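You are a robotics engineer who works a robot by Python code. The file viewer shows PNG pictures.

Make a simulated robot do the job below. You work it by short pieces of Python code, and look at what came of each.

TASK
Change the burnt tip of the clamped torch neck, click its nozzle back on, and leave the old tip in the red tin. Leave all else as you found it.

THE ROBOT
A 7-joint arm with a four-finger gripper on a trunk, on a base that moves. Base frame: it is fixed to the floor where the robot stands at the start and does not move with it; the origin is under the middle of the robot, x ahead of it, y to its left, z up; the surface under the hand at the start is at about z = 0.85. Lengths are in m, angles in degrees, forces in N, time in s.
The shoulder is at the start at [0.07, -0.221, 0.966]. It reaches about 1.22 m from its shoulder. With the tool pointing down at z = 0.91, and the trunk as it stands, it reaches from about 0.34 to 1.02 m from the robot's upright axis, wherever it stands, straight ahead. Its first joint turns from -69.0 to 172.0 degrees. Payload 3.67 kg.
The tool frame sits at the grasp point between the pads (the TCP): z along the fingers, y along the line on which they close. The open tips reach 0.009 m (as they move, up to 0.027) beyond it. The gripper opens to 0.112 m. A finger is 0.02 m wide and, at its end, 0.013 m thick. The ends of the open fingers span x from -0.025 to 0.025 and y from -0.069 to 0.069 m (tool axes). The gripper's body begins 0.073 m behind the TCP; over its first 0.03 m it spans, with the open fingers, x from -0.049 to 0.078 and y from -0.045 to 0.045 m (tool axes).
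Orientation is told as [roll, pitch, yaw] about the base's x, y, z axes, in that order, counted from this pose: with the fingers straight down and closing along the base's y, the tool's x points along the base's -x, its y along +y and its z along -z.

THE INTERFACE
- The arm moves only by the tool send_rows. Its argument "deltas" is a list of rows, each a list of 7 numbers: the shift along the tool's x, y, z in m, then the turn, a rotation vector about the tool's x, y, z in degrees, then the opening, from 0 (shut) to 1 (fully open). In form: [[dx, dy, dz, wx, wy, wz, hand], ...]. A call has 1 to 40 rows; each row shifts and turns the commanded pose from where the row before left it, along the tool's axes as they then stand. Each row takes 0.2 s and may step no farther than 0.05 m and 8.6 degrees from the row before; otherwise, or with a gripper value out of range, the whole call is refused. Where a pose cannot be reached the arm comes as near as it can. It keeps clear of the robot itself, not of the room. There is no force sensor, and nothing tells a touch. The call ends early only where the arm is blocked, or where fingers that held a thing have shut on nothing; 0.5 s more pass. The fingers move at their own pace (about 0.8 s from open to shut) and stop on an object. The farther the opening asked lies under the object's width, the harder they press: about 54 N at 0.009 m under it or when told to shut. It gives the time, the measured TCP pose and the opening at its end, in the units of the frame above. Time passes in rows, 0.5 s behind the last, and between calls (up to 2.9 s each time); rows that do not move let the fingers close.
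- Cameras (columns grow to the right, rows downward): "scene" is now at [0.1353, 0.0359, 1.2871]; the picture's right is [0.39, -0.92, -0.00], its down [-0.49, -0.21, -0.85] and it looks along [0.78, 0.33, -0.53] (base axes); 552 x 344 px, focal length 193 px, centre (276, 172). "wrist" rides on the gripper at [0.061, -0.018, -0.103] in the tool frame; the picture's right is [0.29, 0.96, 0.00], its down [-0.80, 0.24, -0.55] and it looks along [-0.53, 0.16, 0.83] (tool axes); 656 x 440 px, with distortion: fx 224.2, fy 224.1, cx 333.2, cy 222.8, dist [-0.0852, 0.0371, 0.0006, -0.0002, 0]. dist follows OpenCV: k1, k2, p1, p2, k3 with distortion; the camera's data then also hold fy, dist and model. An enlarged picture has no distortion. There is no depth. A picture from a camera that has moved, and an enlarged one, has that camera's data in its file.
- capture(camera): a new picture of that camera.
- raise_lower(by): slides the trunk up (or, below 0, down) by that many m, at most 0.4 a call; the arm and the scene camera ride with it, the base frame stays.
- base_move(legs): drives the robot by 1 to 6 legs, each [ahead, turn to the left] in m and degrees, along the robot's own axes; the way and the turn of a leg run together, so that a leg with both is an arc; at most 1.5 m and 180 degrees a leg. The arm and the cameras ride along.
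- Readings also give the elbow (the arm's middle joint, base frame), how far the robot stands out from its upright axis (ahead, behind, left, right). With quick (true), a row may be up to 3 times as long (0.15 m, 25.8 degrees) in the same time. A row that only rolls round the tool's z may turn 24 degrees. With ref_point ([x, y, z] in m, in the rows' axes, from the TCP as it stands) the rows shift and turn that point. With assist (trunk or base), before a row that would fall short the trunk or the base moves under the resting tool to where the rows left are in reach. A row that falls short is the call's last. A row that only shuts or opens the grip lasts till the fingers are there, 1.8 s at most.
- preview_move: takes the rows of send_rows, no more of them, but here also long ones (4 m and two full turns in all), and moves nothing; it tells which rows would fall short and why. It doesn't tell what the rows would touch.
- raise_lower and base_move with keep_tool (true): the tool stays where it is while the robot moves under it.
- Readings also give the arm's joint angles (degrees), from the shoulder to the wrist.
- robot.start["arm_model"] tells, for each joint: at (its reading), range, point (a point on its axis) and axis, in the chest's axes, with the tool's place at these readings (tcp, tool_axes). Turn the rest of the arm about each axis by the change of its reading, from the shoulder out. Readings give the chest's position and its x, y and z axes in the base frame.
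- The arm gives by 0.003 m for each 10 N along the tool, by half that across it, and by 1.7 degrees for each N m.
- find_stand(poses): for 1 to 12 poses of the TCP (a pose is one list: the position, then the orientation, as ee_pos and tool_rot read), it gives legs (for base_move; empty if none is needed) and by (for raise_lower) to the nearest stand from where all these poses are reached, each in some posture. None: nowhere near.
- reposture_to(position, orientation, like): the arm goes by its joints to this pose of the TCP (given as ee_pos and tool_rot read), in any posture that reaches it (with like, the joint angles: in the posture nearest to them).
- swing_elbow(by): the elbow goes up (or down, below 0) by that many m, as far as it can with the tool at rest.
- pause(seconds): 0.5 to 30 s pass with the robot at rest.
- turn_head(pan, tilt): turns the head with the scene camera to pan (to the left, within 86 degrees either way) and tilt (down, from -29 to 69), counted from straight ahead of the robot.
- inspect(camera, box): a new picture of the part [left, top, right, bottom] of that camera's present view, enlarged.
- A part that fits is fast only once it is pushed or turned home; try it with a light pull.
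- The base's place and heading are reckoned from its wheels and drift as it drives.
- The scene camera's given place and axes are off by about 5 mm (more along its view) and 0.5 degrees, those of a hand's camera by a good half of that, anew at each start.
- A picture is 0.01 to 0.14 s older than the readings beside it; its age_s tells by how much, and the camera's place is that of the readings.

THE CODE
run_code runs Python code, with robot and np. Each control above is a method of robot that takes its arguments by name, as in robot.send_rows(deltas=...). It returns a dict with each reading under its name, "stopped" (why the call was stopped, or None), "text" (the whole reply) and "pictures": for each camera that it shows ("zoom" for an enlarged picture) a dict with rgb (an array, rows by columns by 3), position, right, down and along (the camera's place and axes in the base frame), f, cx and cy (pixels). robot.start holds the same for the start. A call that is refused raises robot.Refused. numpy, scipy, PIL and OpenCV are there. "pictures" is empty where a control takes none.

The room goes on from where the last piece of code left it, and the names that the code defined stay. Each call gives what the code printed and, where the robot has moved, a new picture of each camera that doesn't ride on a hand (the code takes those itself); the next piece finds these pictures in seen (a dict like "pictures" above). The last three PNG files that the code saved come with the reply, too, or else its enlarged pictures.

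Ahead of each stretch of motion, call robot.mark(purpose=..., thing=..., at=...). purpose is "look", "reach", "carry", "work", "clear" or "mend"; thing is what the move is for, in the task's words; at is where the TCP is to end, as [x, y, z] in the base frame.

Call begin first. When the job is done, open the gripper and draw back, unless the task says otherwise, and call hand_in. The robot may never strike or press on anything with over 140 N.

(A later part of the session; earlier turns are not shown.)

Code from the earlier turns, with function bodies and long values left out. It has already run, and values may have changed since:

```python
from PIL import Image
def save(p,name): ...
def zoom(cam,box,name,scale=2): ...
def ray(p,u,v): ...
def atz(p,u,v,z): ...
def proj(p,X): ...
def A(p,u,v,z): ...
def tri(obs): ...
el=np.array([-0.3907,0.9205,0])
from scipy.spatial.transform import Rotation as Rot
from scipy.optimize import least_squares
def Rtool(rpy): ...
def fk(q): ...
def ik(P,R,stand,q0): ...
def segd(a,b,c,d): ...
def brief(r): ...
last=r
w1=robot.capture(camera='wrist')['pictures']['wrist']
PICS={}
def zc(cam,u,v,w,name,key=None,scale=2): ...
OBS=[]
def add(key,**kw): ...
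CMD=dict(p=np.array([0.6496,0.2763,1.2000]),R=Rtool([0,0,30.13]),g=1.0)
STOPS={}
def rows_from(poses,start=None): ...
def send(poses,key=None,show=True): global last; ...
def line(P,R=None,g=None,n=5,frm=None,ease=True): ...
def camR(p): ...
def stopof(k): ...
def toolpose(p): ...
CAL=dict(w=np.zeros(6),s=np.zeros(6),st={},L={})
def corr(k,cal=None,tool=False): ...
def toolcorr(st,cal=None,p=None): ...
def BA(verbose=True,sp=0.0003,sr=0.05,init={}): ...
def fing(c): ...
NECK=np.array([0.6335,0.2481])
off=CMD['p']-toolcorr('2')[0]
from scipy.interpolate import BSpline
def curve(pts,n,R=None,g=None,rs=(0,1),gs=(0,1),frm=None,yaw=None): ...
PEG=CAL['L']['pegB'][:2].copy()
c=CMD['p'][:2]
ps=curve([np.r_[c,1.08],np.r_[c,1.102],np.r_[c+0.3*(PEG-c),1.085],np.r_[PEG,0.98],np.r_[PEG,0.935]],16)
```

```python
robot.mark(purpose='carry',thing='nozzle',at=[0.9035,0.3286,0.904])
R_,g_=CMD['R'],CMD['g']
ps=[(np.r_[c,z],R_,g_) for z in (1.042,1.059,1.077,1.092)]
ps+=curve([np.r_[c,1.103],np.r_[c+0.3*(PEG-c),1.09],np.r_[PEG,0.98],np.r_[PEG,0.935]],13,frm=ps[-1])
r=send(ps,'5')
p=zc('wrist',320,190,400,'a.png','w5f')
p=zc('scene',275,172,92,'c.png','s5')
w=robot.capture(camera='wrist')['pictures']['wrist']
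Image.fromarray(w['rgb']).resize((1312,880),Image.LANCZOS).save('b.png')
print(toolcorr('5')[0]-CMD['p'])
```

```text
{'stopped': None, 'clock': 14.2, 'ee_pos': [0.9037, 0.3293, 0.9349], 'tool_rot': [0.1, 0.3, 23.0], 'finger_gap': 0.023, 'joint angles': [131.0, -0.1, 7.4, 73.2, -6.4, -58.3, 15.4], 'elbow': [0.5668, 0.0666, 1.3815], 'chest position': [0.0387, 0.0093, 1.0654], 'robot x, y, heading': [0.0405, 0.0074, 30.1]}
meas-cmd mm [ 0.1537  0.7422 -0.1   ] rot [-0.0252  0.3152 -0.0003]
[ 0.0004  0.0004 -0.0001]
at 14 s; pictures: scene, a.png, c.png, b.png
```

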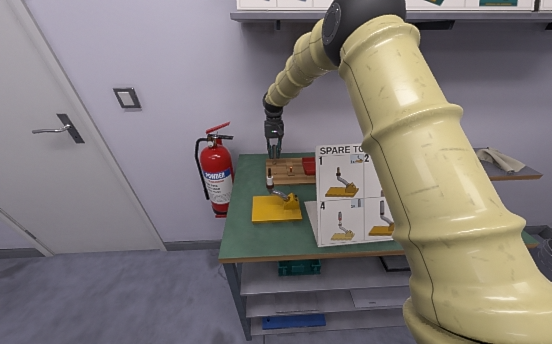

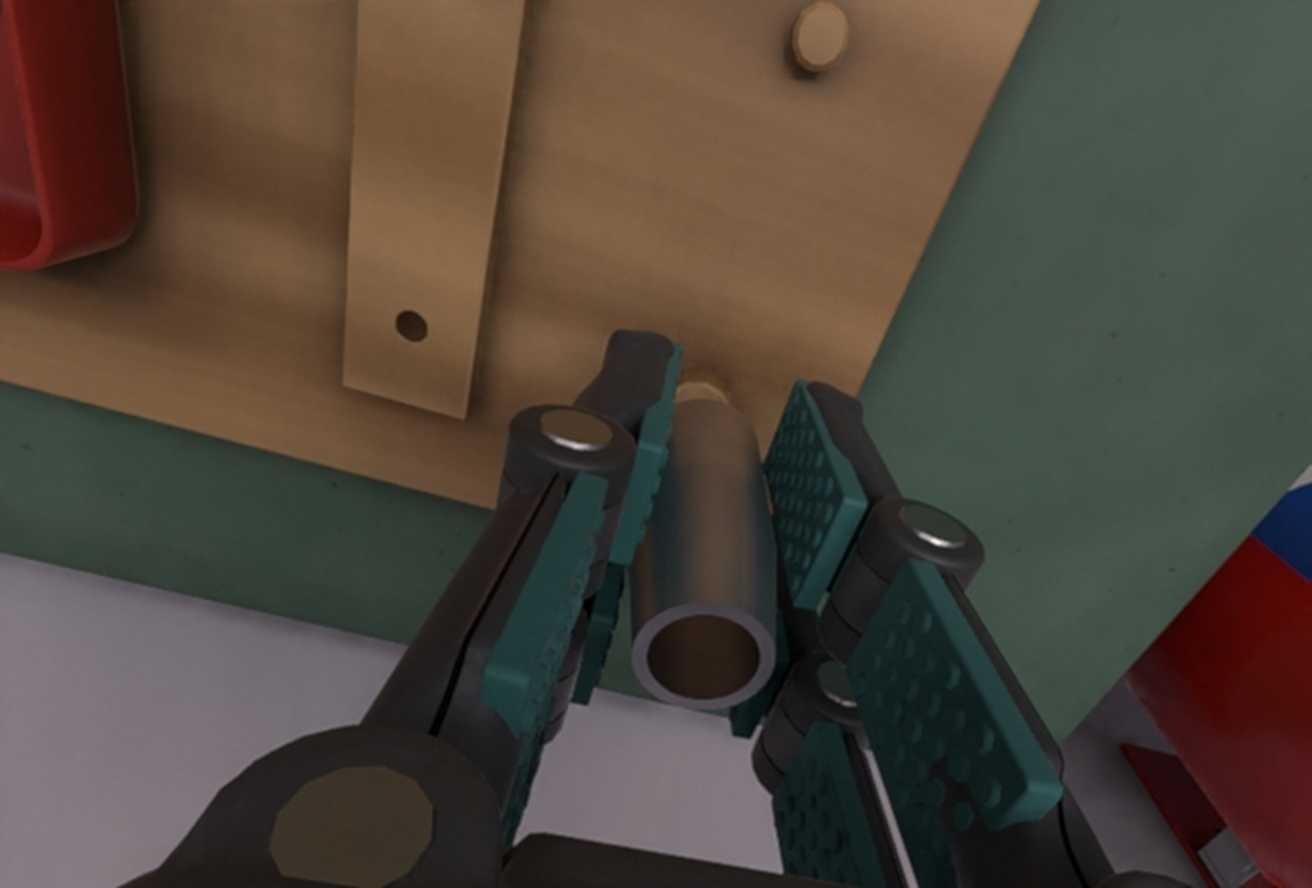

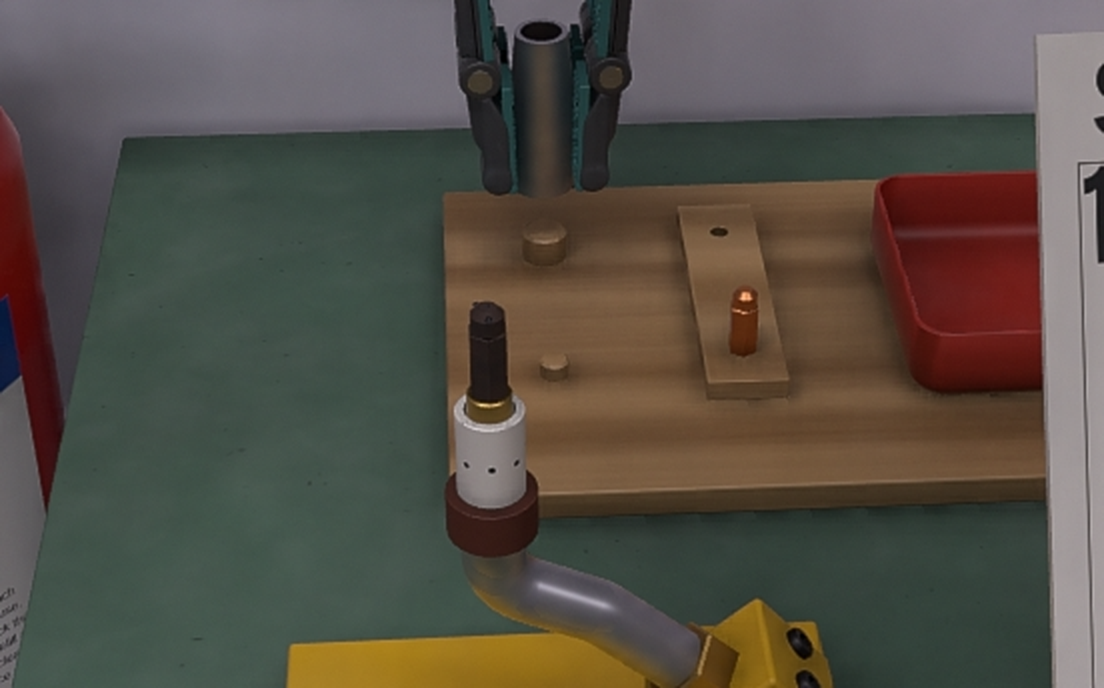

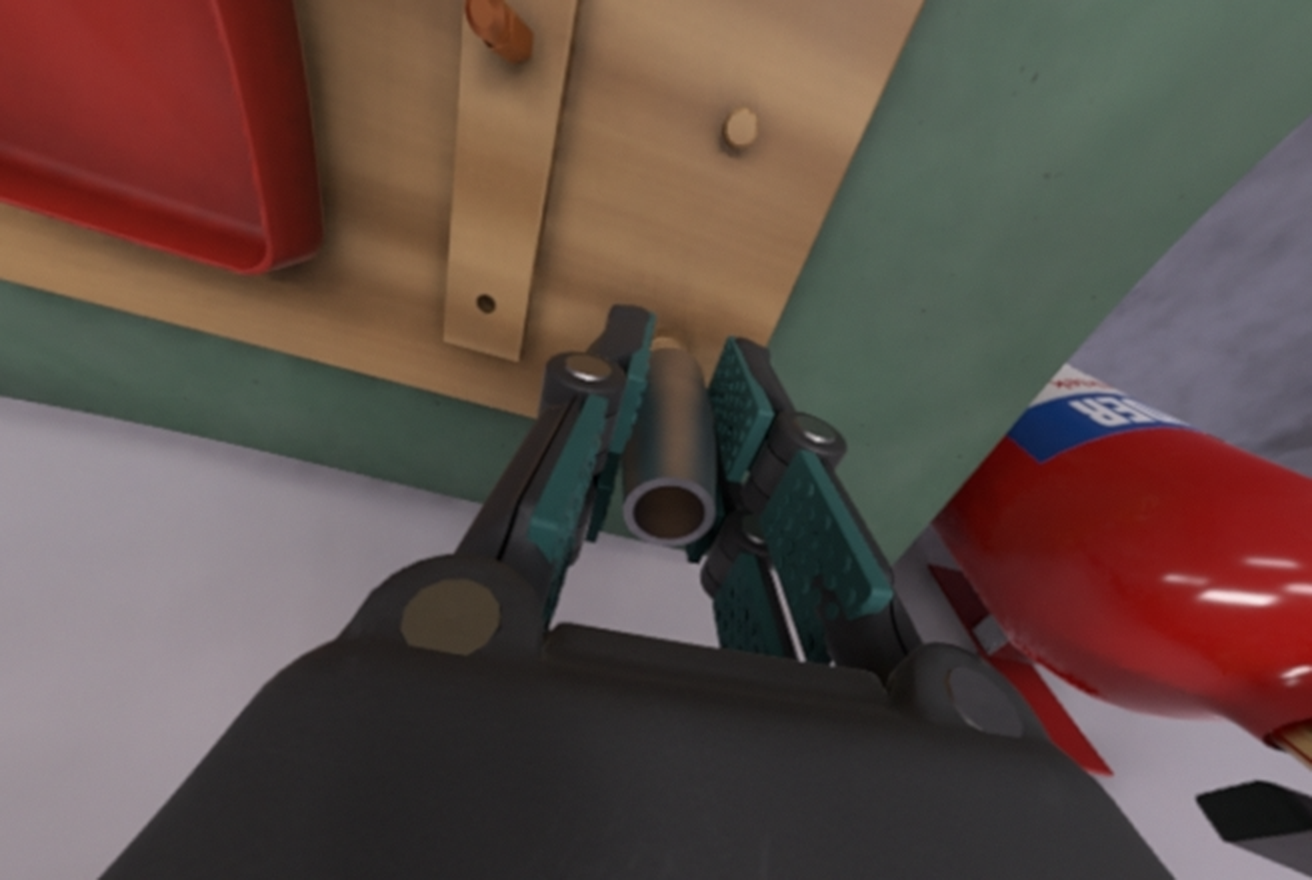

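```python
add('w5f',hole=(411.5,326),pegS=(821,36),blkBL=(466,418),blkBR=(342,385),T_noz=(703.5,655))
add('w4f',T_noz=(605,511),ntip=(130,534),plBR=(174,90),blkFR=(116,432),trayBL=(402,743))
add('s5',T_noz=(541.5,30.5),T_ka2=(610,76),T_kb2=(481,80),otip=(487,310))
add('s4',T_noz=(485,84),T_ka2=(589,158),T_kb2=(389,166))
add('s3',T_noz=(487.5,166),T_ka2=(590,242),T_kb2=(394,249))
add('w3f',T_noz=(605,511),T_ka2=(421,184),T_kb2=(936,323))
OBS[:]=[o for o in OBS if not(o[0]=='s5' and o[1]=='otip')]
BA()
p=zc('wrist',250,37,110,'a.png','w5t')
p=zc('wrist',335,180,110,'b.png','w5p')
p=zc('scene',270,178,40,'c.png','s5o')
```

```text
cost 33.32158942980906 104
w [ 2.8423 -1.4882  0.3022] [-0.0981 -0.0747  0.1518] sd [0.4918 0.2191 1.752 ] [0.0888 0.0848 0.0707]
s [11.3585  6.2555 -6.6037] [-0.1398  0.9101 -0.2508] sd [1.6332 1.0647 2.149 ] [0.1069 0.0816 0.0829]
 st 1 [-0.28  0.04  0.05] [-0.01  0.01  0.01]
 st 2 [0.3  0.32 0.03] [0.04 0.04 0.02]
 st 3 [-0.26  0.08 -0.11] [0.01 0.01 0.01]
 st 4 [ 0.22 -0.92  0.01] [-0.04 -0.07 -0.06]
 st 5 [-0.    0.15  0.03] [ 0.    0.01 -0.  ]
noz [0.6337 0.2483 1.0411] [0.5 0.4 1.8]
plFR [0.618  0.1292 0.8656] [0.6 0.6 2. ]
plFL [0.5536 0.2854 0.8655] [0.6 0.6 2. ]
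plBL [0.6638 0.331  0.8655] [0.6 0.6 2. ]
plBR [0.7284 0.1743 0.8654] [0.6 0.5 2. ]
foot [0.7115 0.1409 0.8523] [0.7 0.6 2.2]
ntip [0.8592 0.2348 0.8952] [1.  0.5 2.1]
hole [0.9324 0.2642 0.8702] [0.7 0.5 2. ]
pegB [0.9041 0.3285 0.8747] [1.5 0.7 2.5]
pegS [0.8315 0.2993 0.8688] [0.5 0.5 1.9]
blkFR [0.8453 0.2136 0.8702] [0.7 0.5 2. ]
blkFL [0.8339 0.2408 0.8702] [0.7 0.5 2. ]
blkBL [0.9447 0.2854 0.8702] [0.8 0.5 2. ]
trayFL [0.7525 0.3098 0.8623] [0.8 0.6 2.4]
trayBL [0.936  0.3846 0.8623] [1.5 0.9 2.3]
otip [0.6337 0.2482 1.0359] [0.5 0.4 1.8]
tabBL [0.9517 0.5423 0.85  ] [4.4 3.4 4. ]
T_a1 [ 0.025  -0.0282  0.0236] [0.2 0.2 1.7]
T_b1 [0.025  0.0282 0.0236] [0.2 0.2 1.7]
T_b2 [0.0049 0.0282 0.0236] [0.1 0.2 1.7]
T_b3 [-0.0049  0.0282  0.0236] [0.1 0.2 1.7]
T_b4 [-0.025   0.0282  0.0236] [0.2 0.2 1.7]
T_a3 [-0.0049 -0.0282  0.0236] [0.2 0.2 1.7]
T_ka [ 0.026  -0.0412 -0.0244] [0.4 0.2 1.7]
T_kb [ 0.026   0.0412 -0.0244] [0.4 0.3 1.7]
T_noz [ 0.0003 -0.0001 -0.029 ] [0.7 0.2 1.9]
T_ka2 [ 0.0258 -0.0242 -0.0224] [0.6 0.2 1.8]
T_kb2 [ 0.0259  0.0241 -0.0229] [0.5 0.3 1.8]
  res ('s1', 'plBR') [-1.  -1.1]
  res ('w4f', 'ntip') [-0.7  1.3]
  res ('w4f', 'trayBL') [-1.7 -0.1]
at 14 s; pictures: a.png, b.png, c.png
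```

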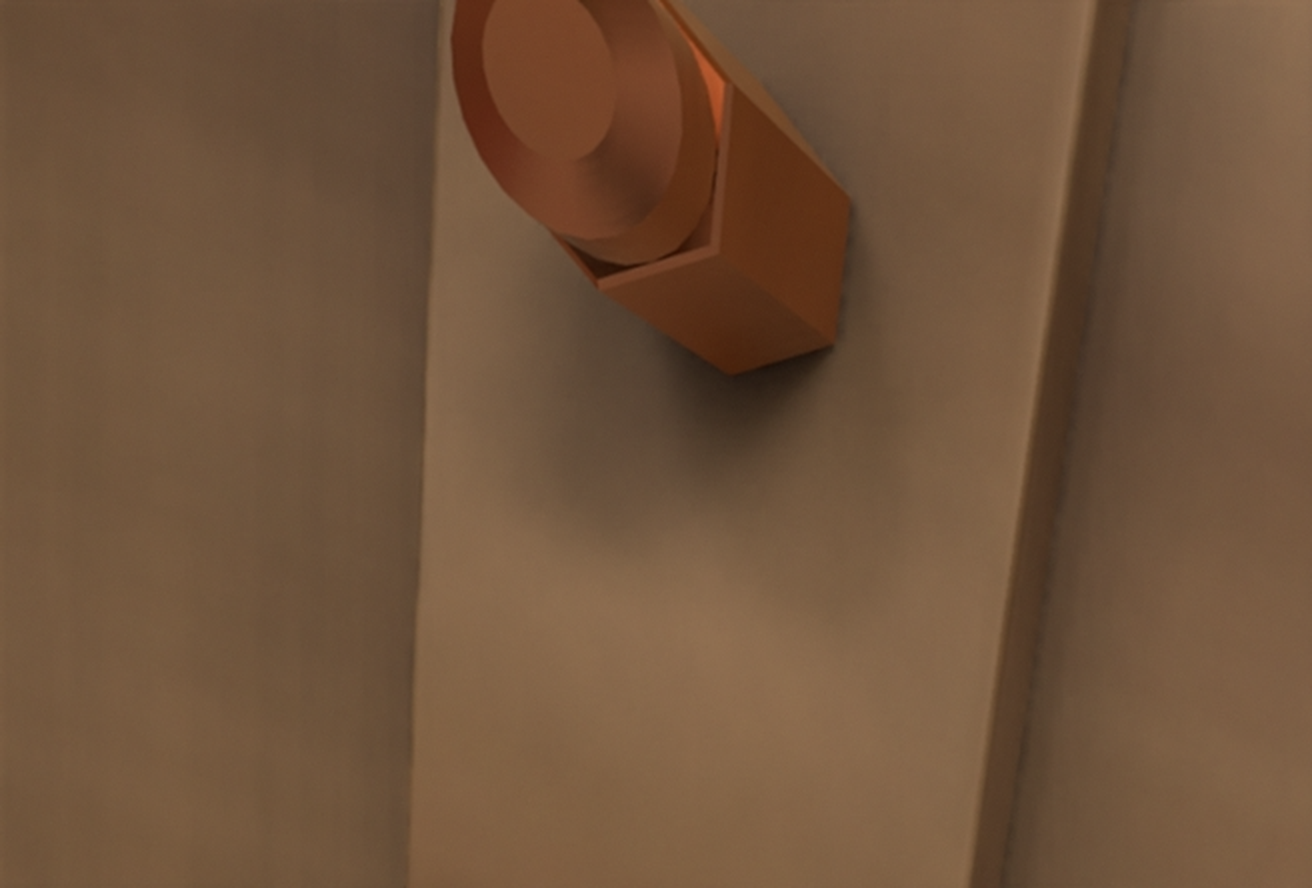

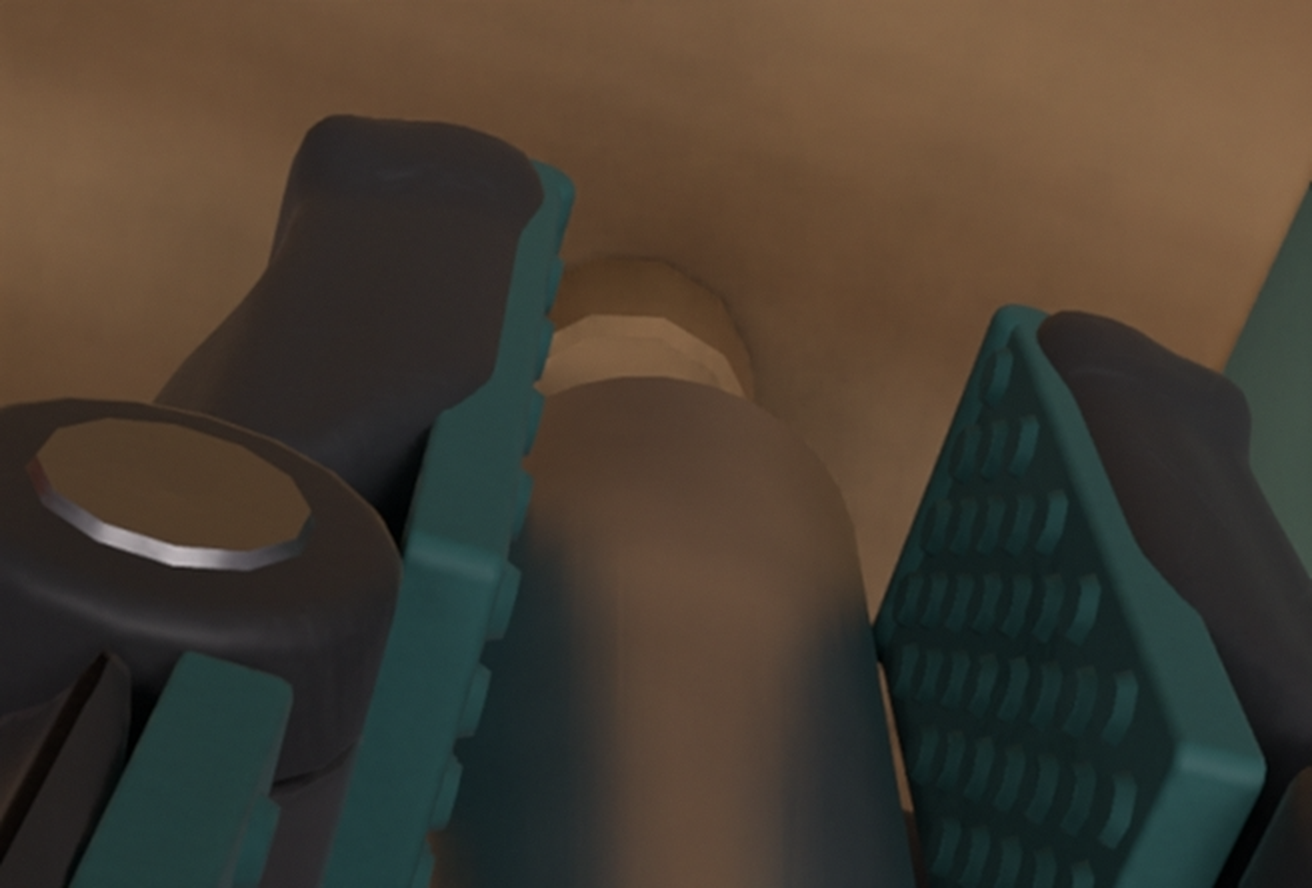

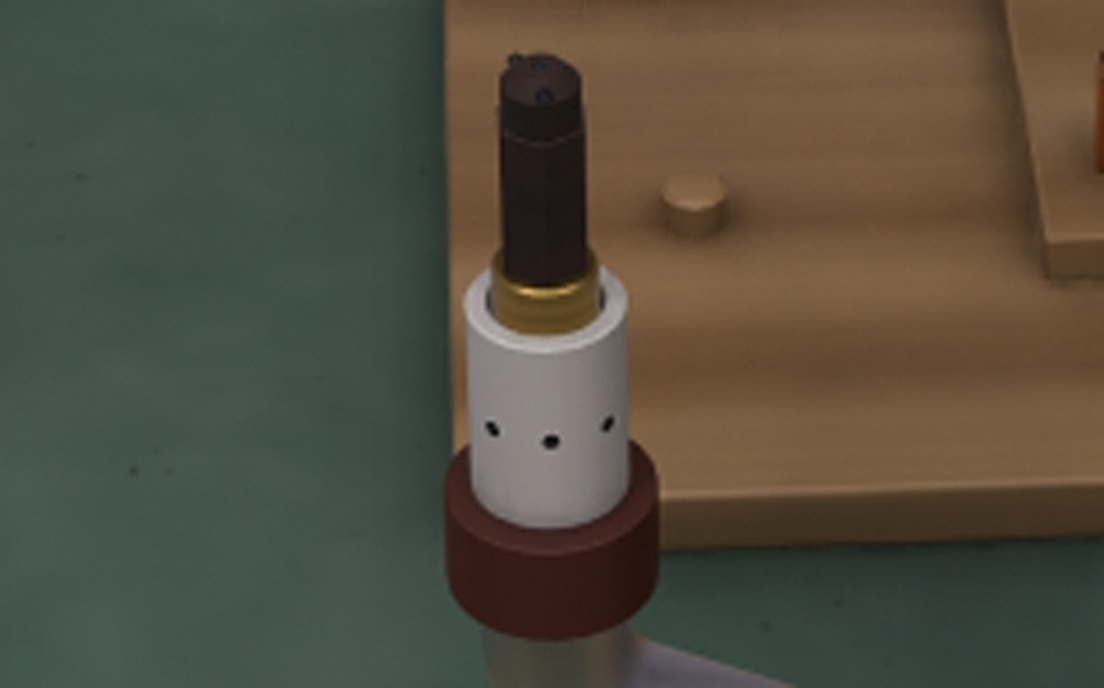

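```python
add('w5t',ntip=(549,66))
OBS[:]=[o for o in OBS if not(o[0] in('s4',) or (o[0]=='w4f'))]
BA(verbose=False)
L=CAL['L']; print({k:L[k] for k in ('noz','otip','ntip','pegB','hole','trayBL','T_noz')})
def onaxis(k,u,v,xy):
    o,d=ray(corr(k),u/2,v/2); t=((np.array(xy)-o[:2])@d[:2])/(d[:2]@d[:2]); return o+t*d
N=L['otip'][:2]
for n,(u,v) in dict(collarL=(445,493),collarR=(659,489),difL=(465,305),difR=(628,302),brassL=(491,268),brassR=(599,266),hexL=(500,200),hexR=(587,200),hextop=(542,118),corner=(550,250)).items(): 
    X=onaxis('s5o',u,v,N);print(n,X,(X-np.r_[N,0])@el*1000)
q=corr('w5p')
pts=np.array([atz(q,u/2,v/2,L['trayBL'][2]) for u,v in[(567,268),(608,254),(667,260),(722,297),(750,350)]])[:,:2]
s=least_squares(lambda x:np.linalg.norm(pts-x[:2],axis=1)-x[2],np.r_[PEG,.009]);print(s.x)
print([np.linalg.norm(p-L['pegB'][:2]) for p in pts], np.linalg.norm(onaxis('s5',523,245,PEG)-onaxis('s5',567,245,PEG)))
q=corr('w5t')
H=np.array([atz(q,u/2,v/2,L['hole'][2]) for u,v in[(851,198),(834,345),(733,375)]]);print(H,np.linalg.norm(np.diff(H,axis=0),axis=1))
cen=H[0]+H[2]-H[1];print(cen,[np.degrees(np.arctan2(*(h-cen)[[1,0]])) for h in H])
print(toolcorr('5'))
```

```text
{'noz': array([0.6337, 0.2481, 1.0413]), 'otip': array([0.6338, 0.248 , 1.0361]), 'ntip': array([0.8579, 0.2341, 0.8981]), 'pegB': array([0.9039, 0.328 , 0.8755]), 'hole': array([0.9322, 0.264 , 0.871 ]), 'trayBL': array([0.936 , 0.3838, 0.8631]), 'T_noz': array([ 0.0009, -0.0003, -0.0297])}
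collarL [0.6289 0.2597 0.9743] 12.694096678944886
collarR [0.6381 0.2361 0.974 ] -12.619777567050301
difL [0.6302 0.2568 1.0021] 9.499774953364192
difR [0.637  0.2393 1.0019] -9.283050055651213
brassL [0.6314 0.2539 1.0073] 6.363469764094299
brassR [0.6359 0.2423 1.0071] -6.021232021906547
hexL [0.6319 0.2527 1.0169] 5.08189635503949
hexR [0.6355 0.2435 1.0165] -4.798638010124262
hextop [0.6338 0.2481 1.0281] 0.06975765959298921
corner [0.634  0.2476 1.0095] -0.4515311696116531
[0.9056 0.329  0.0088]
[np.float64(0.007306793411645787), np.float64(0.007040398023055179), np.float64(0.006920196582741729), np.float64(0.007358639124340781), np.float64(0.008256009631507768)] 0.017452527428651422
[[0.8535 0.2376 0.871 ]
 [0.8589 0.2397 0.871 ]
 [0.8631 0.2363 0.871 ]] [0.0057 0.0055]
[0.8578 0.2342 0.871 ] [np.float64(141.7446696733616), np.float64(79.17549899725005), np.float64(21.416963349397243)]
(array([0.904 , 0.329 , 0.9348]), array([[-0.9203, -0.3911, -0.0033],
       [-0.3911,  0.9203, -0.002 ],
       [ 0.0038, -0.0006, -1.    ]]))
at 14 s; pictures: none, as the robot has not moved
```

```python
r=send(line([0.9050,0.3284,0.9010],n=5),'6')
p=zc('wrist',320,190,400,'a.png','w6f')
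p=zc('scene',275,165,60,'c.png','s6')
print(toolcorr('6')[0]-CMD['p']); print(r['text'])
PICS['w1full']=w1
print(tri([(corr('w1full'),148.5,31),(corr('s2'),473.5,77.5)]))
```

```text
{'stopped': None, 'clock': 15.5, 'ee_pos': [0.9055, 0.3292, 0.9014], 'tool_rot': [0.1, 0.1, 23.0], 'finger_gap': 0.023, 'joint angles': [129.0, -0.2, 7.1, 73.8, -6.5, -55.5, 15.4], 'elbow': [0.5779, 0.0726, 1.3648], 'chest position': [0.0386, 0.0093, 1.0654], 'robot x, y, heading': [0.0405, 0.0074, 30.1]}
meas-cmd mm [0.5 0.8 0.4] rot [ 0.053   0.1311 -0.0001]
[-0.      0.0009 -0.0006]
clock: 15.5
ee_pos: [0.9055, 0.3292, 0.9014]
tool_rot: [0.1, 0.1, 23.0]
finger_gap: 0.023
joint angles: [129.0, -0.2, 7.1, 73.8, -6.5, -55.5, 15.4]
elbow: [0.5779, 0.0726, 1.3648]
joints allow a turn about the tool's z of: [130.0, -220.0]
trunk travel left (down, up): [-0.513, 0.327]
robot x, y, heading: [0.0405, 0.0074, 30.1]
stands out: [0.969, 0.28, 0.3, 0.3]
chest position: [0.0386, 0.0093, 1.0654]
chest axes: [[0.8651, 0.5016, -0.0004], [-0.5016, 0.8651, 0.0003], [0.0005, 0.0, 1.0]]
head pan, tilt: [-11.0, 35.1]
(array([0.6751, 0.1238, 1.1137]), [8.308619575908315e-05, 8.308619575922e-05])
at 16 s; pictures: scene, a.png, c.png
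```

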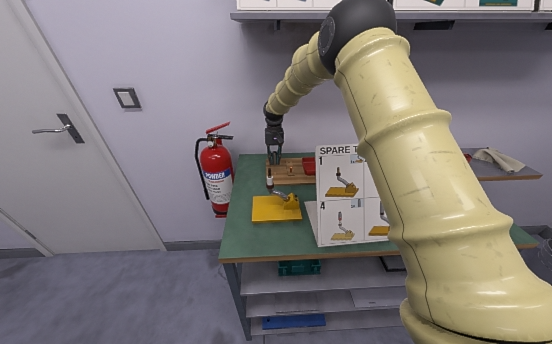

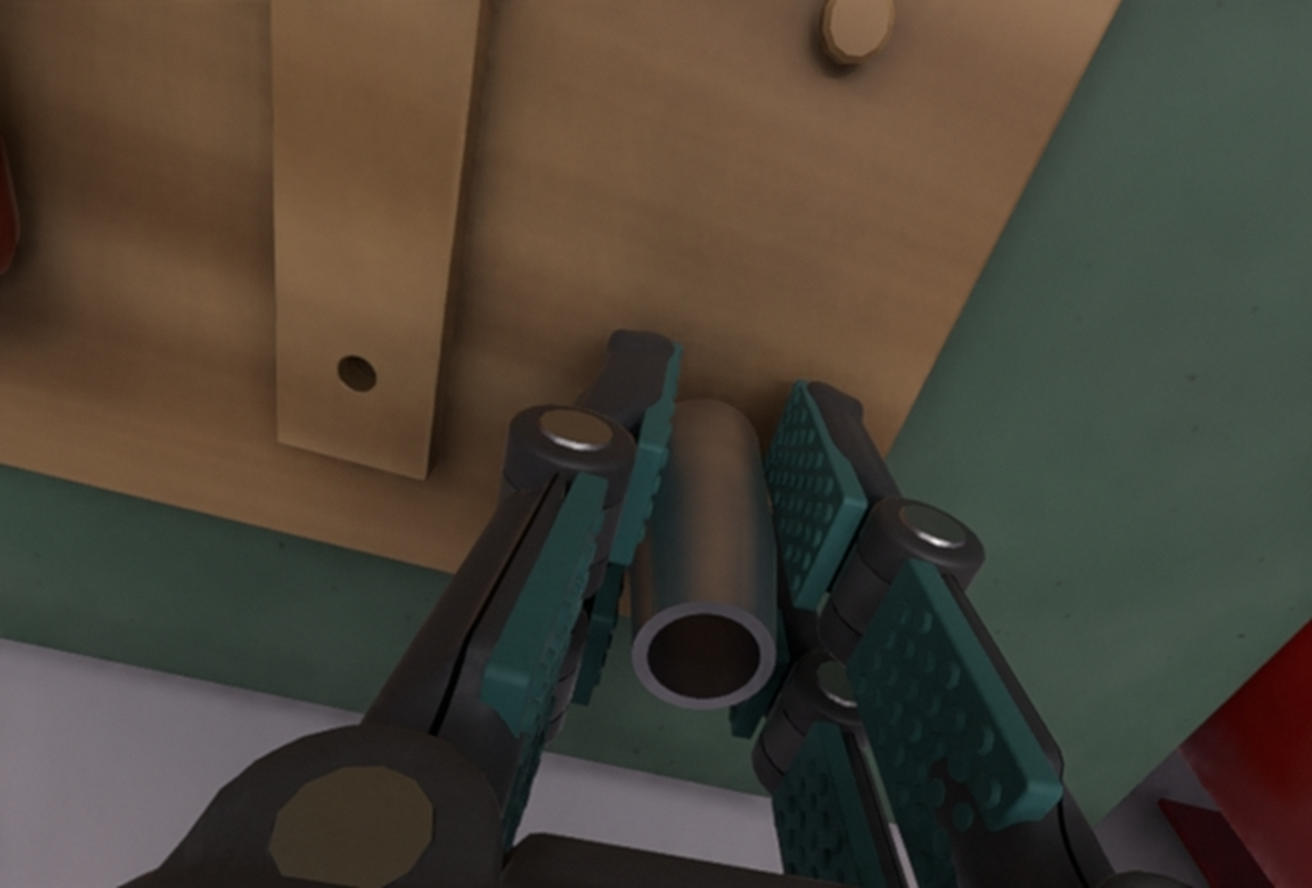

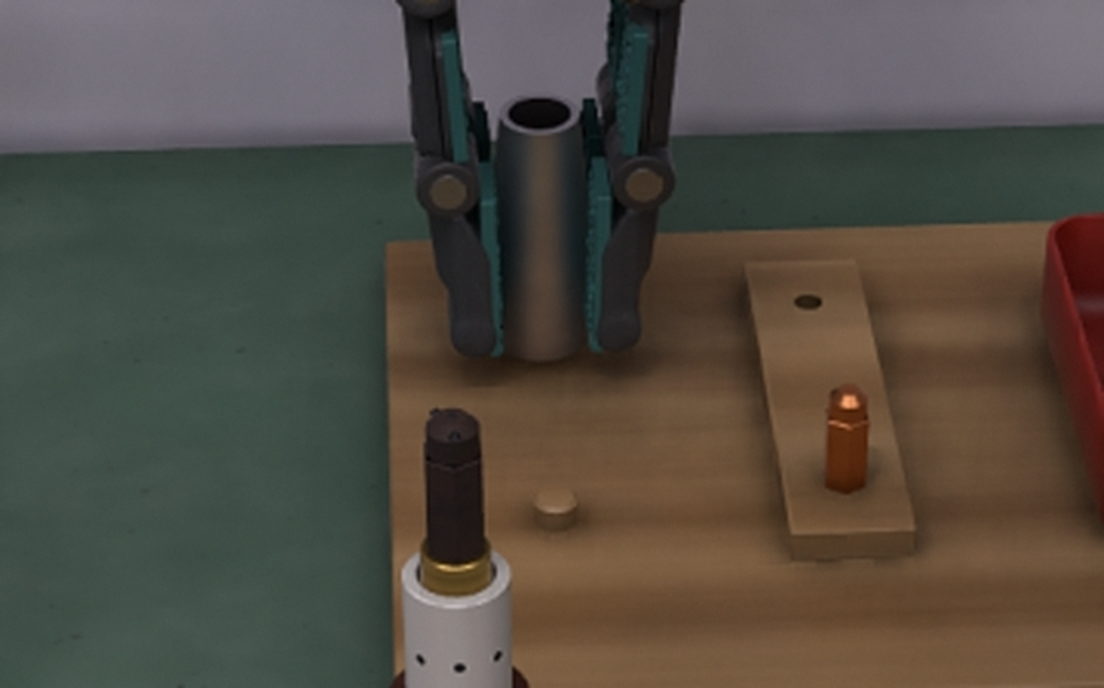

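```python
add('w6f',hole=(357,373.5),blkBL=(426,479),blkBR=(276,441),T_noz=(703.5,654.5))
add('s6',T_noz=(540,113),T_ka2=(644,185),T_kb2=(448,191),hole=(808,302))
NOZ_ON_PEG=toolcorr('6')[0].copy()
X0=0.016
def pose_at(xy,z,yaw,g,x0=None,y0=0):
    R=Rtool([0,0,yaw]); return (np.r_[xy,z]-R@np.array([X0 if x0 is None else x0,y0,0]),R,g)
for sgn in (-1,1):
    ps=[pose_at(N,1.075,27,.3),pose_at(N,1.0375,27,.3)]+[pose_at(N,1.0375,27+sgn*10*i,.3) for i in range(1,26)]
    print(robot.preview_move(deltas=rows_from(ps))['text'])
```

```text
would fall short: row 20, 21, 22, 23, 24, 25, 26, 27 (row 20: the arm would meet the robot's body; short by 0.002 m and 8.0 degrees; another posture of the arm reaches the last pose; with assist the robot looks for a place from which the rows are in reach)
every row is in reach
at 16 s; pictures: scene
```

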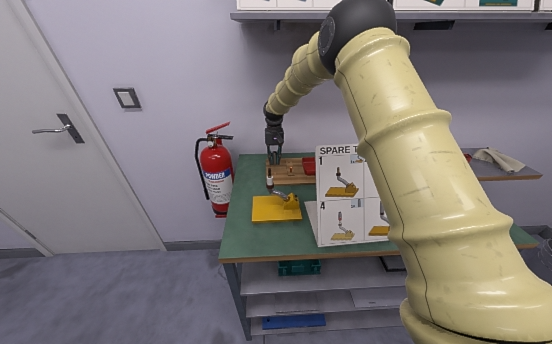

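```python
robot.mark(purpose='clear',thing='nozzle',at=[0.905,0.328,0.97])
R_=CMD['R'];c=CMD['p'][:2].copy()
ps1=[(CMD['p'].copy(),R_,0.36)]+[(np.r_[c,z],R_,0.36) for z in (0.912,0.935,0.962)]
tgt=pose_at(N,1.078,-93,0.25)
ps2=curve([np.r_[c,0.99],np.r_[c+0.6*(tgt[0][:2]-c),1.085],tgt[0]+[0,0,0.012],tgt[0]],14,yaw=-116,g=0.25,gs=(0.3,0.8),frm=ps1[-1])
print(robot.preview_move(deltas=rows_from(ps1+ps2))['text'])
r=send(ps1[:1],show=False)
robot.mark(purpose='reach',thing='burnt tip',at=[float(v) for v in pose_at(N,1.0375,-93,0)[0]])
r=send(ps1[1:]+ps2,'7')
p=zc('wrist',330,170,330,'a.png','w7f')
u,v=proj(robot.capture(camera='wrist')['pictures']['wrist'],np.r_[N,1.02])
p=zc('wrist',u,v,80,'b.png','w7t')
p=zc('scene',275,172,92,'c.png','s7')
print(toolcorr('7')[0]-CMD['p'])
```

```text
every row is in reach
{'stopped': None, 'clock': 20.0, 'ee_pos': [0.6322, 0.2319, 1.0803], 'tool_rot': [0.0, 0.1, -93.0], 'finger_gap': 0.0296, 'joint angles': [167.3, -10.3, 5.9, 113.0, 10.9, -53.6, 124.6], 'elbow': [0.2898, 0.0119, 1.5542], 'chest position': [0.0371, 0.0089, 1.0634], 'robot x, y, heading': [0.0405, 0.0074, 30.1]}
meas-cmd mm [-0.7601 -0.1104  2.3   ] rot [ 0.0999 -0.0052  0.    ]
[-0.0002  0.0017  0.0011]
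at 20 s; pictures: scene, a.png, b.png, c.png
```

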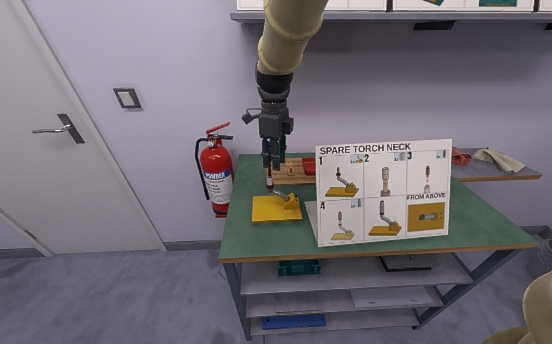

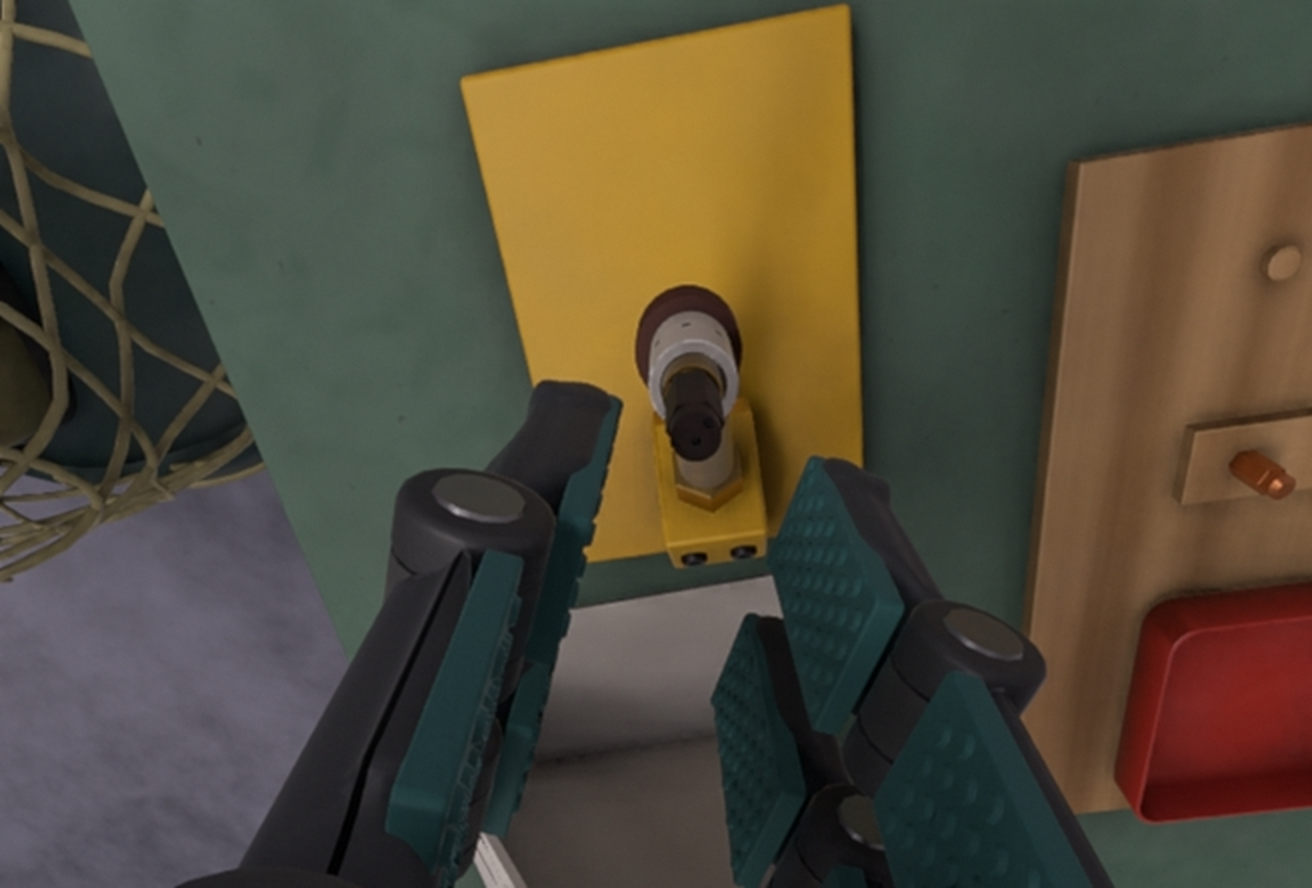

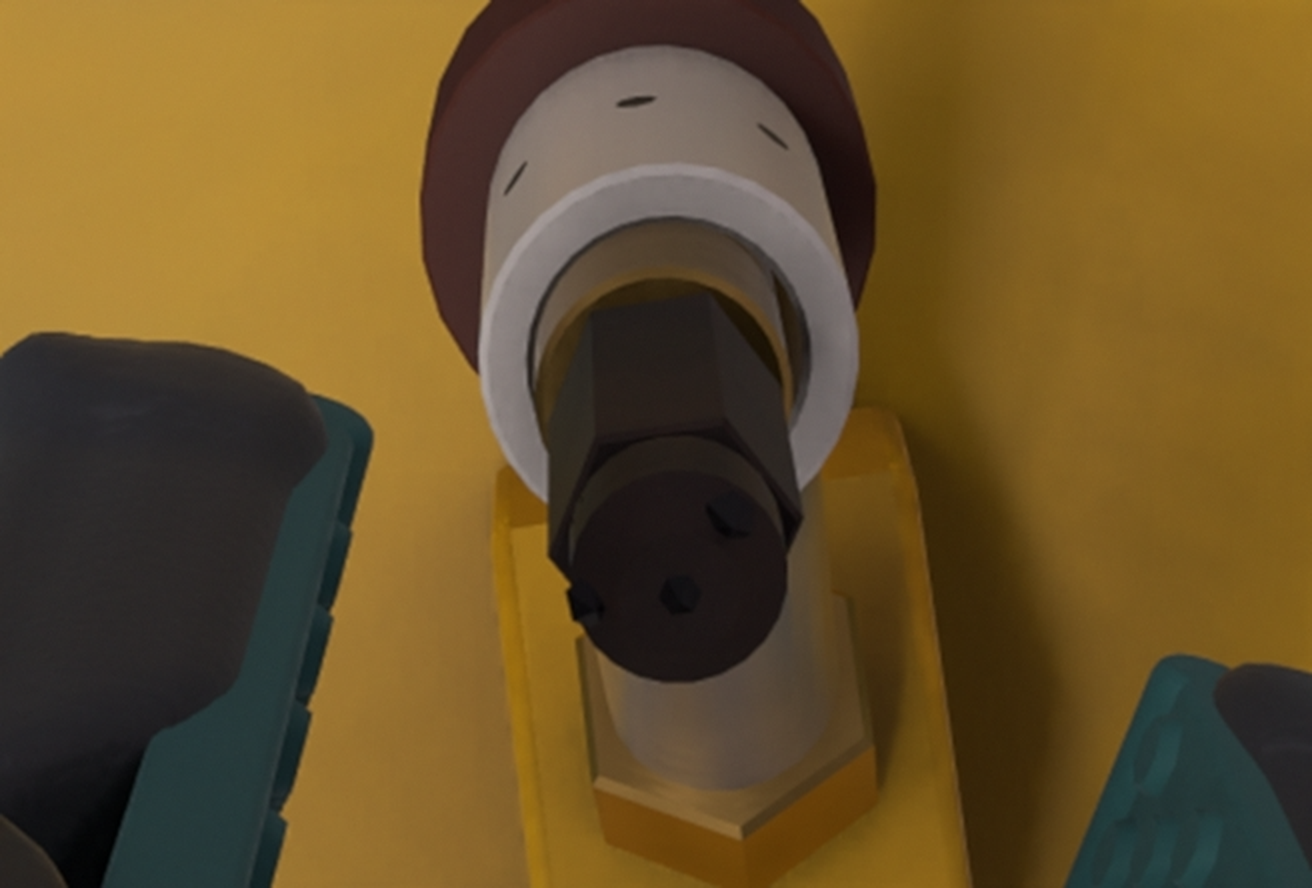

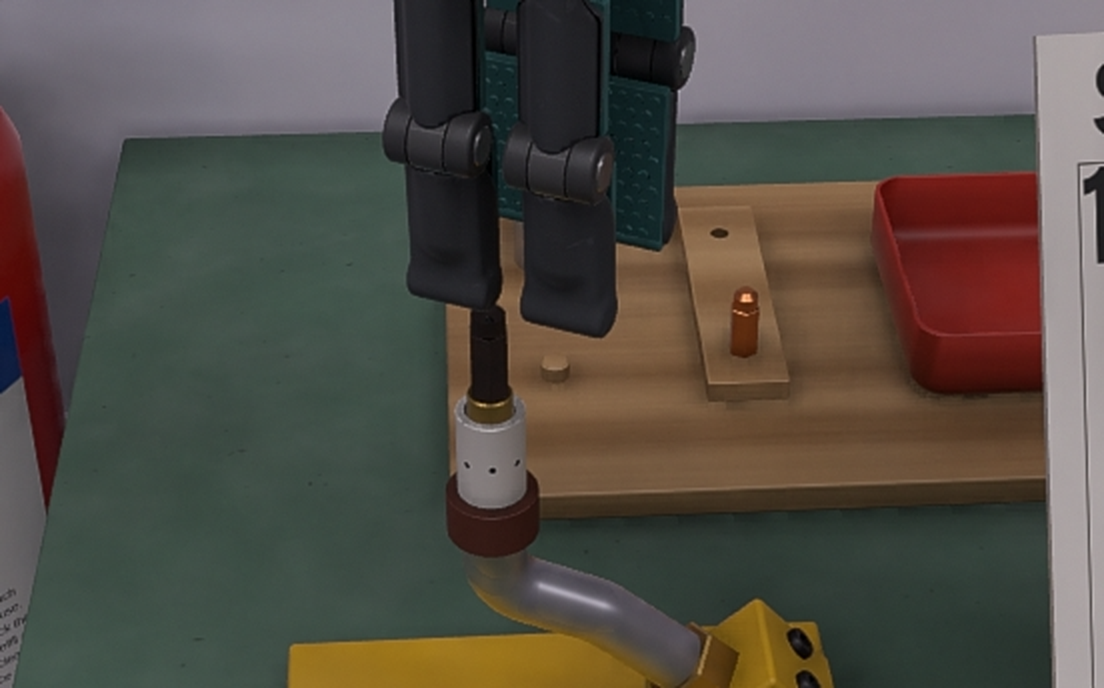

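```python
add('w7f',plFL=(460,78),plBL=(849,4),trayFL=(1080,162),pegS=(1285,263),blkFL=(1195,430),blkFR=(1182,505),ntip=(1282,487),otip=(695.5,441))
add('w7t',otip=(679,593))
BA()
L=CAL['L'];N=L['otip'][:2].copy()
q=corr('w7t')
H=np.array([atz(q,u/2,v/2,L['otip'][2]-0.008) for u,v in[(549,556),(595,440),(722,420),(803,516)]])
print(H,np.linalg.norm(np.diff(H,axis=0),axis=1)); cen=(H[0]+H[3])/2;print(cen,[np.degrees(np.arctan2(*(h-cen)[[1,0]])) for h in H])
r=robot.capture(camera='wrist');print(r['text'],r['pictures']['wrist']['position'],PICS['w7t']['position'],PICS['w7f']['position'])
```

```text
cost 33.370887288768714 124
w [ 2.3797 -1.3276  1.1872] [-0.1156 -0.1734  0.1262] sd [0.324  0.1446 1.7335] [0.0474 0.0585 0.0638]
s [12.7823  6.3869 -8.6397] [-0.0962  0.8461 -0.2112] sd [1.4184 0.9514 2.0565] [0.084  0.0653 0.0738]
 st 1 [-0.44 -0.14  0.02] [-0.03  0.01 -0.  ]
 st 2 [ 0.19  0.27 -0.1 ] [0.03 0.03 0.01]
 st 3 [-0.32  0.03 -0.07] [-0.   -0.03 -0.  ]
 st 5 [-0.05  0.53 -0.11] [ 0.02 -0.   -0.02]
 st 6 [ 0.1  -0.31  0.1 ] [-0.01 -0.   -0.  ]
 st 7 [ 0.48 -0.34  0.18] [-0.01  0.   -0.  ]
noz [0.6341 0.2487 1.0403] [0.3 0.2 1.8]
plFR [0.6187 0.1299 0.8655] [0.4 0.4 2. ]
plFL [0.5545 0.2858 0.8653] [0.4 0.3 2. ]
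plBL [0.6645 0.3313 0.8654] [0.4 0.4 2. ]
plBR [0.7289 0.1749 0.8652] [0.5 0.3 2. ]
foot [0.7121 0.1417 0.8523] [0.6 0.4 2.1]
ntip [0.8583 0.235  0.8969] [0.3 0.3 1.8]
hole [0.9328 0.2651 0.8698] [0.5 0.3 1.9]
pegB [0.9045 0.329  0.8746] [1.4 0.6 2.4]
pegS [0.8322 0.3    0.8684] [0.3 0.3 1.8]
blkFR [0.846  0.2141 0.8699] [0.6 0.3 1.9]
blkFL [0.8346 0.2414 0.8698] [0.5 0.3 1.9]
blkBL [0.9451 0.2862 0.8698] [0.6 0.4 1.9]
trayFL [0.7532 0.3105 0.8615] [0.7 0.4 2.3]
trayBL [0.9371 0.3852 0.8616] [1.4 0.8 2.3]
otip [0.6341 0.2487 1.035 ] [0.2 0.2 1.8]
tabBL [0.9519 0.5426 0.8503] [4.3 3.3 4. ]
T_a1 [ 0.0248 -0.0279  0.0231] [0.2 0.2 1.7]
T_b1 [0.0247 0.0279 0.023 ] [0.2 0.1 1.7]
T_b2 [0.0049 0.0279 0.023 ] [0.1 0.2 1.7]
T_b3 [-0.0049  0.0279  0.023 ] [0.1 0.2 1.7]
T_b4 [-0.0247  0.0279  0.023 ] [0.2 0.2 1.7]
T_a3 [-0.0049 -0.0279  0.023 ] [0.2 0.2 1.7]
T_ka [ 0.0257 -0.0409 -0.0241] [0.3 0.2 1.8]
T_kb [ 0.0257  0.0409 -0.0241] [0.3 0.2 1.7]
blkBR [0.9568 0.2585 0.8698] [0.7 0.4 1.9]
T_noz [ 0.0005 -0.0002 -0.0292] [0.6 0.2 1.8]
T_ka2 [ 0.0255 -0.024  -0.0223] [0.4 0.1 1.8]
T_kb2 [ 0.0257  0.0239 -0.0229] [0.4 0.2 1.8]
  res ('s1', 'plBR') [-1. -1.]
[[0.6291 0.2463 1.027 ]
 [0.6298 0.2518 1.027 ]
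 [0.6349 0.2539 1.027 ]
 [0.6394 0.2507 1.027 ]] [0.0055 0.0055 0.0055]
[0.6343 0.2485 1.027 ] [np.float64(-157.290529627957), np.float64(143.71567932390005), np.float64(83.06225338505523), np.float64(22.709470372042997)]
taken [0.6176 0.2952 1.1819] [0.6176 0.2952 1.1819] [0.6176 0.2952 1.1819]
at 20 s; pictures: none, as the robot has not moved
```

```python
def offs():
    for k in CAL['st']:
        P,R=toolcorr(k);print(k,((P-STOPS[k]['p'])*1000).round(2),np.degrees(Rot.from_matrix(R@STOPS[k]['R'].T).as_rotvec()).round(2))
offs()
OFF=np.array([0.0001,0.0005])
NC=N-OFF
tg=pose_at(NC,1.0365,-97,0.2)
ps=line(tg[0],tg[1],0.19,n=5)
ps+=[(tg[0],tg[1],0.0)]
r=send(ps,'8')
def look(k,sw=50):
    zc('wrist',335,185,130,'a.png','w%st'%k)
    zc('scene',270,174,sw,'c.png','s%s'%k)
    print('cam-cmd mm',(toolcorr(k)[0]-CMD['p'])*1000,np.degrees(Rot.from_matrix(toolcorr(k)[1]@CMD['R'].T).as_rotvec()))
look('8')
```

```text
1 [ 0.31 -0.56 -0.35] [-0.01 -0.01 -0.02]
2 [-0.31  0.16  0.19] [-0.    0.13  0.06]
3 [-0.11  0.21  0.36] [0.02 0.08 0.01]
5 [ 0.35  0.89 -0.26] [-0.1   0.19  0.02]
6 [ 0.08  0.63 -0.54] [-0.01  0.05 -0.07]
7 [0.29 1.39 1.26] [ 0.11 -0.04 -0.01]
{'stopped': None, 'clock': 21.8, 'ee_pos': [0.6312, 0.2336, 1.0371], 'tool_rot': [-0.2, 0.0, -97.0], 'finger_gap': 0.0112, 'joint angles': [164.6, -10.4, 6.4, 115.1, 11.2, -48.9, 128.7], 'elbow': [0.3084, 0.0243, 1.5511], 'chest position': [0.0376, 0.0089, 1.0635], 'robot x, y, heading': [0.0405, 0.0074, 30.1]}
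meas-cmd mm [-0.8887  1.2742  0.6   ] rot [ 0.0244  0.1985 -0.    ]
cam-cmd mm [-1.1472  2.0213  0.3429] [0.0115 0.2415 0.0188]
at 22 s; pictures: scene, a.png, c.png
```

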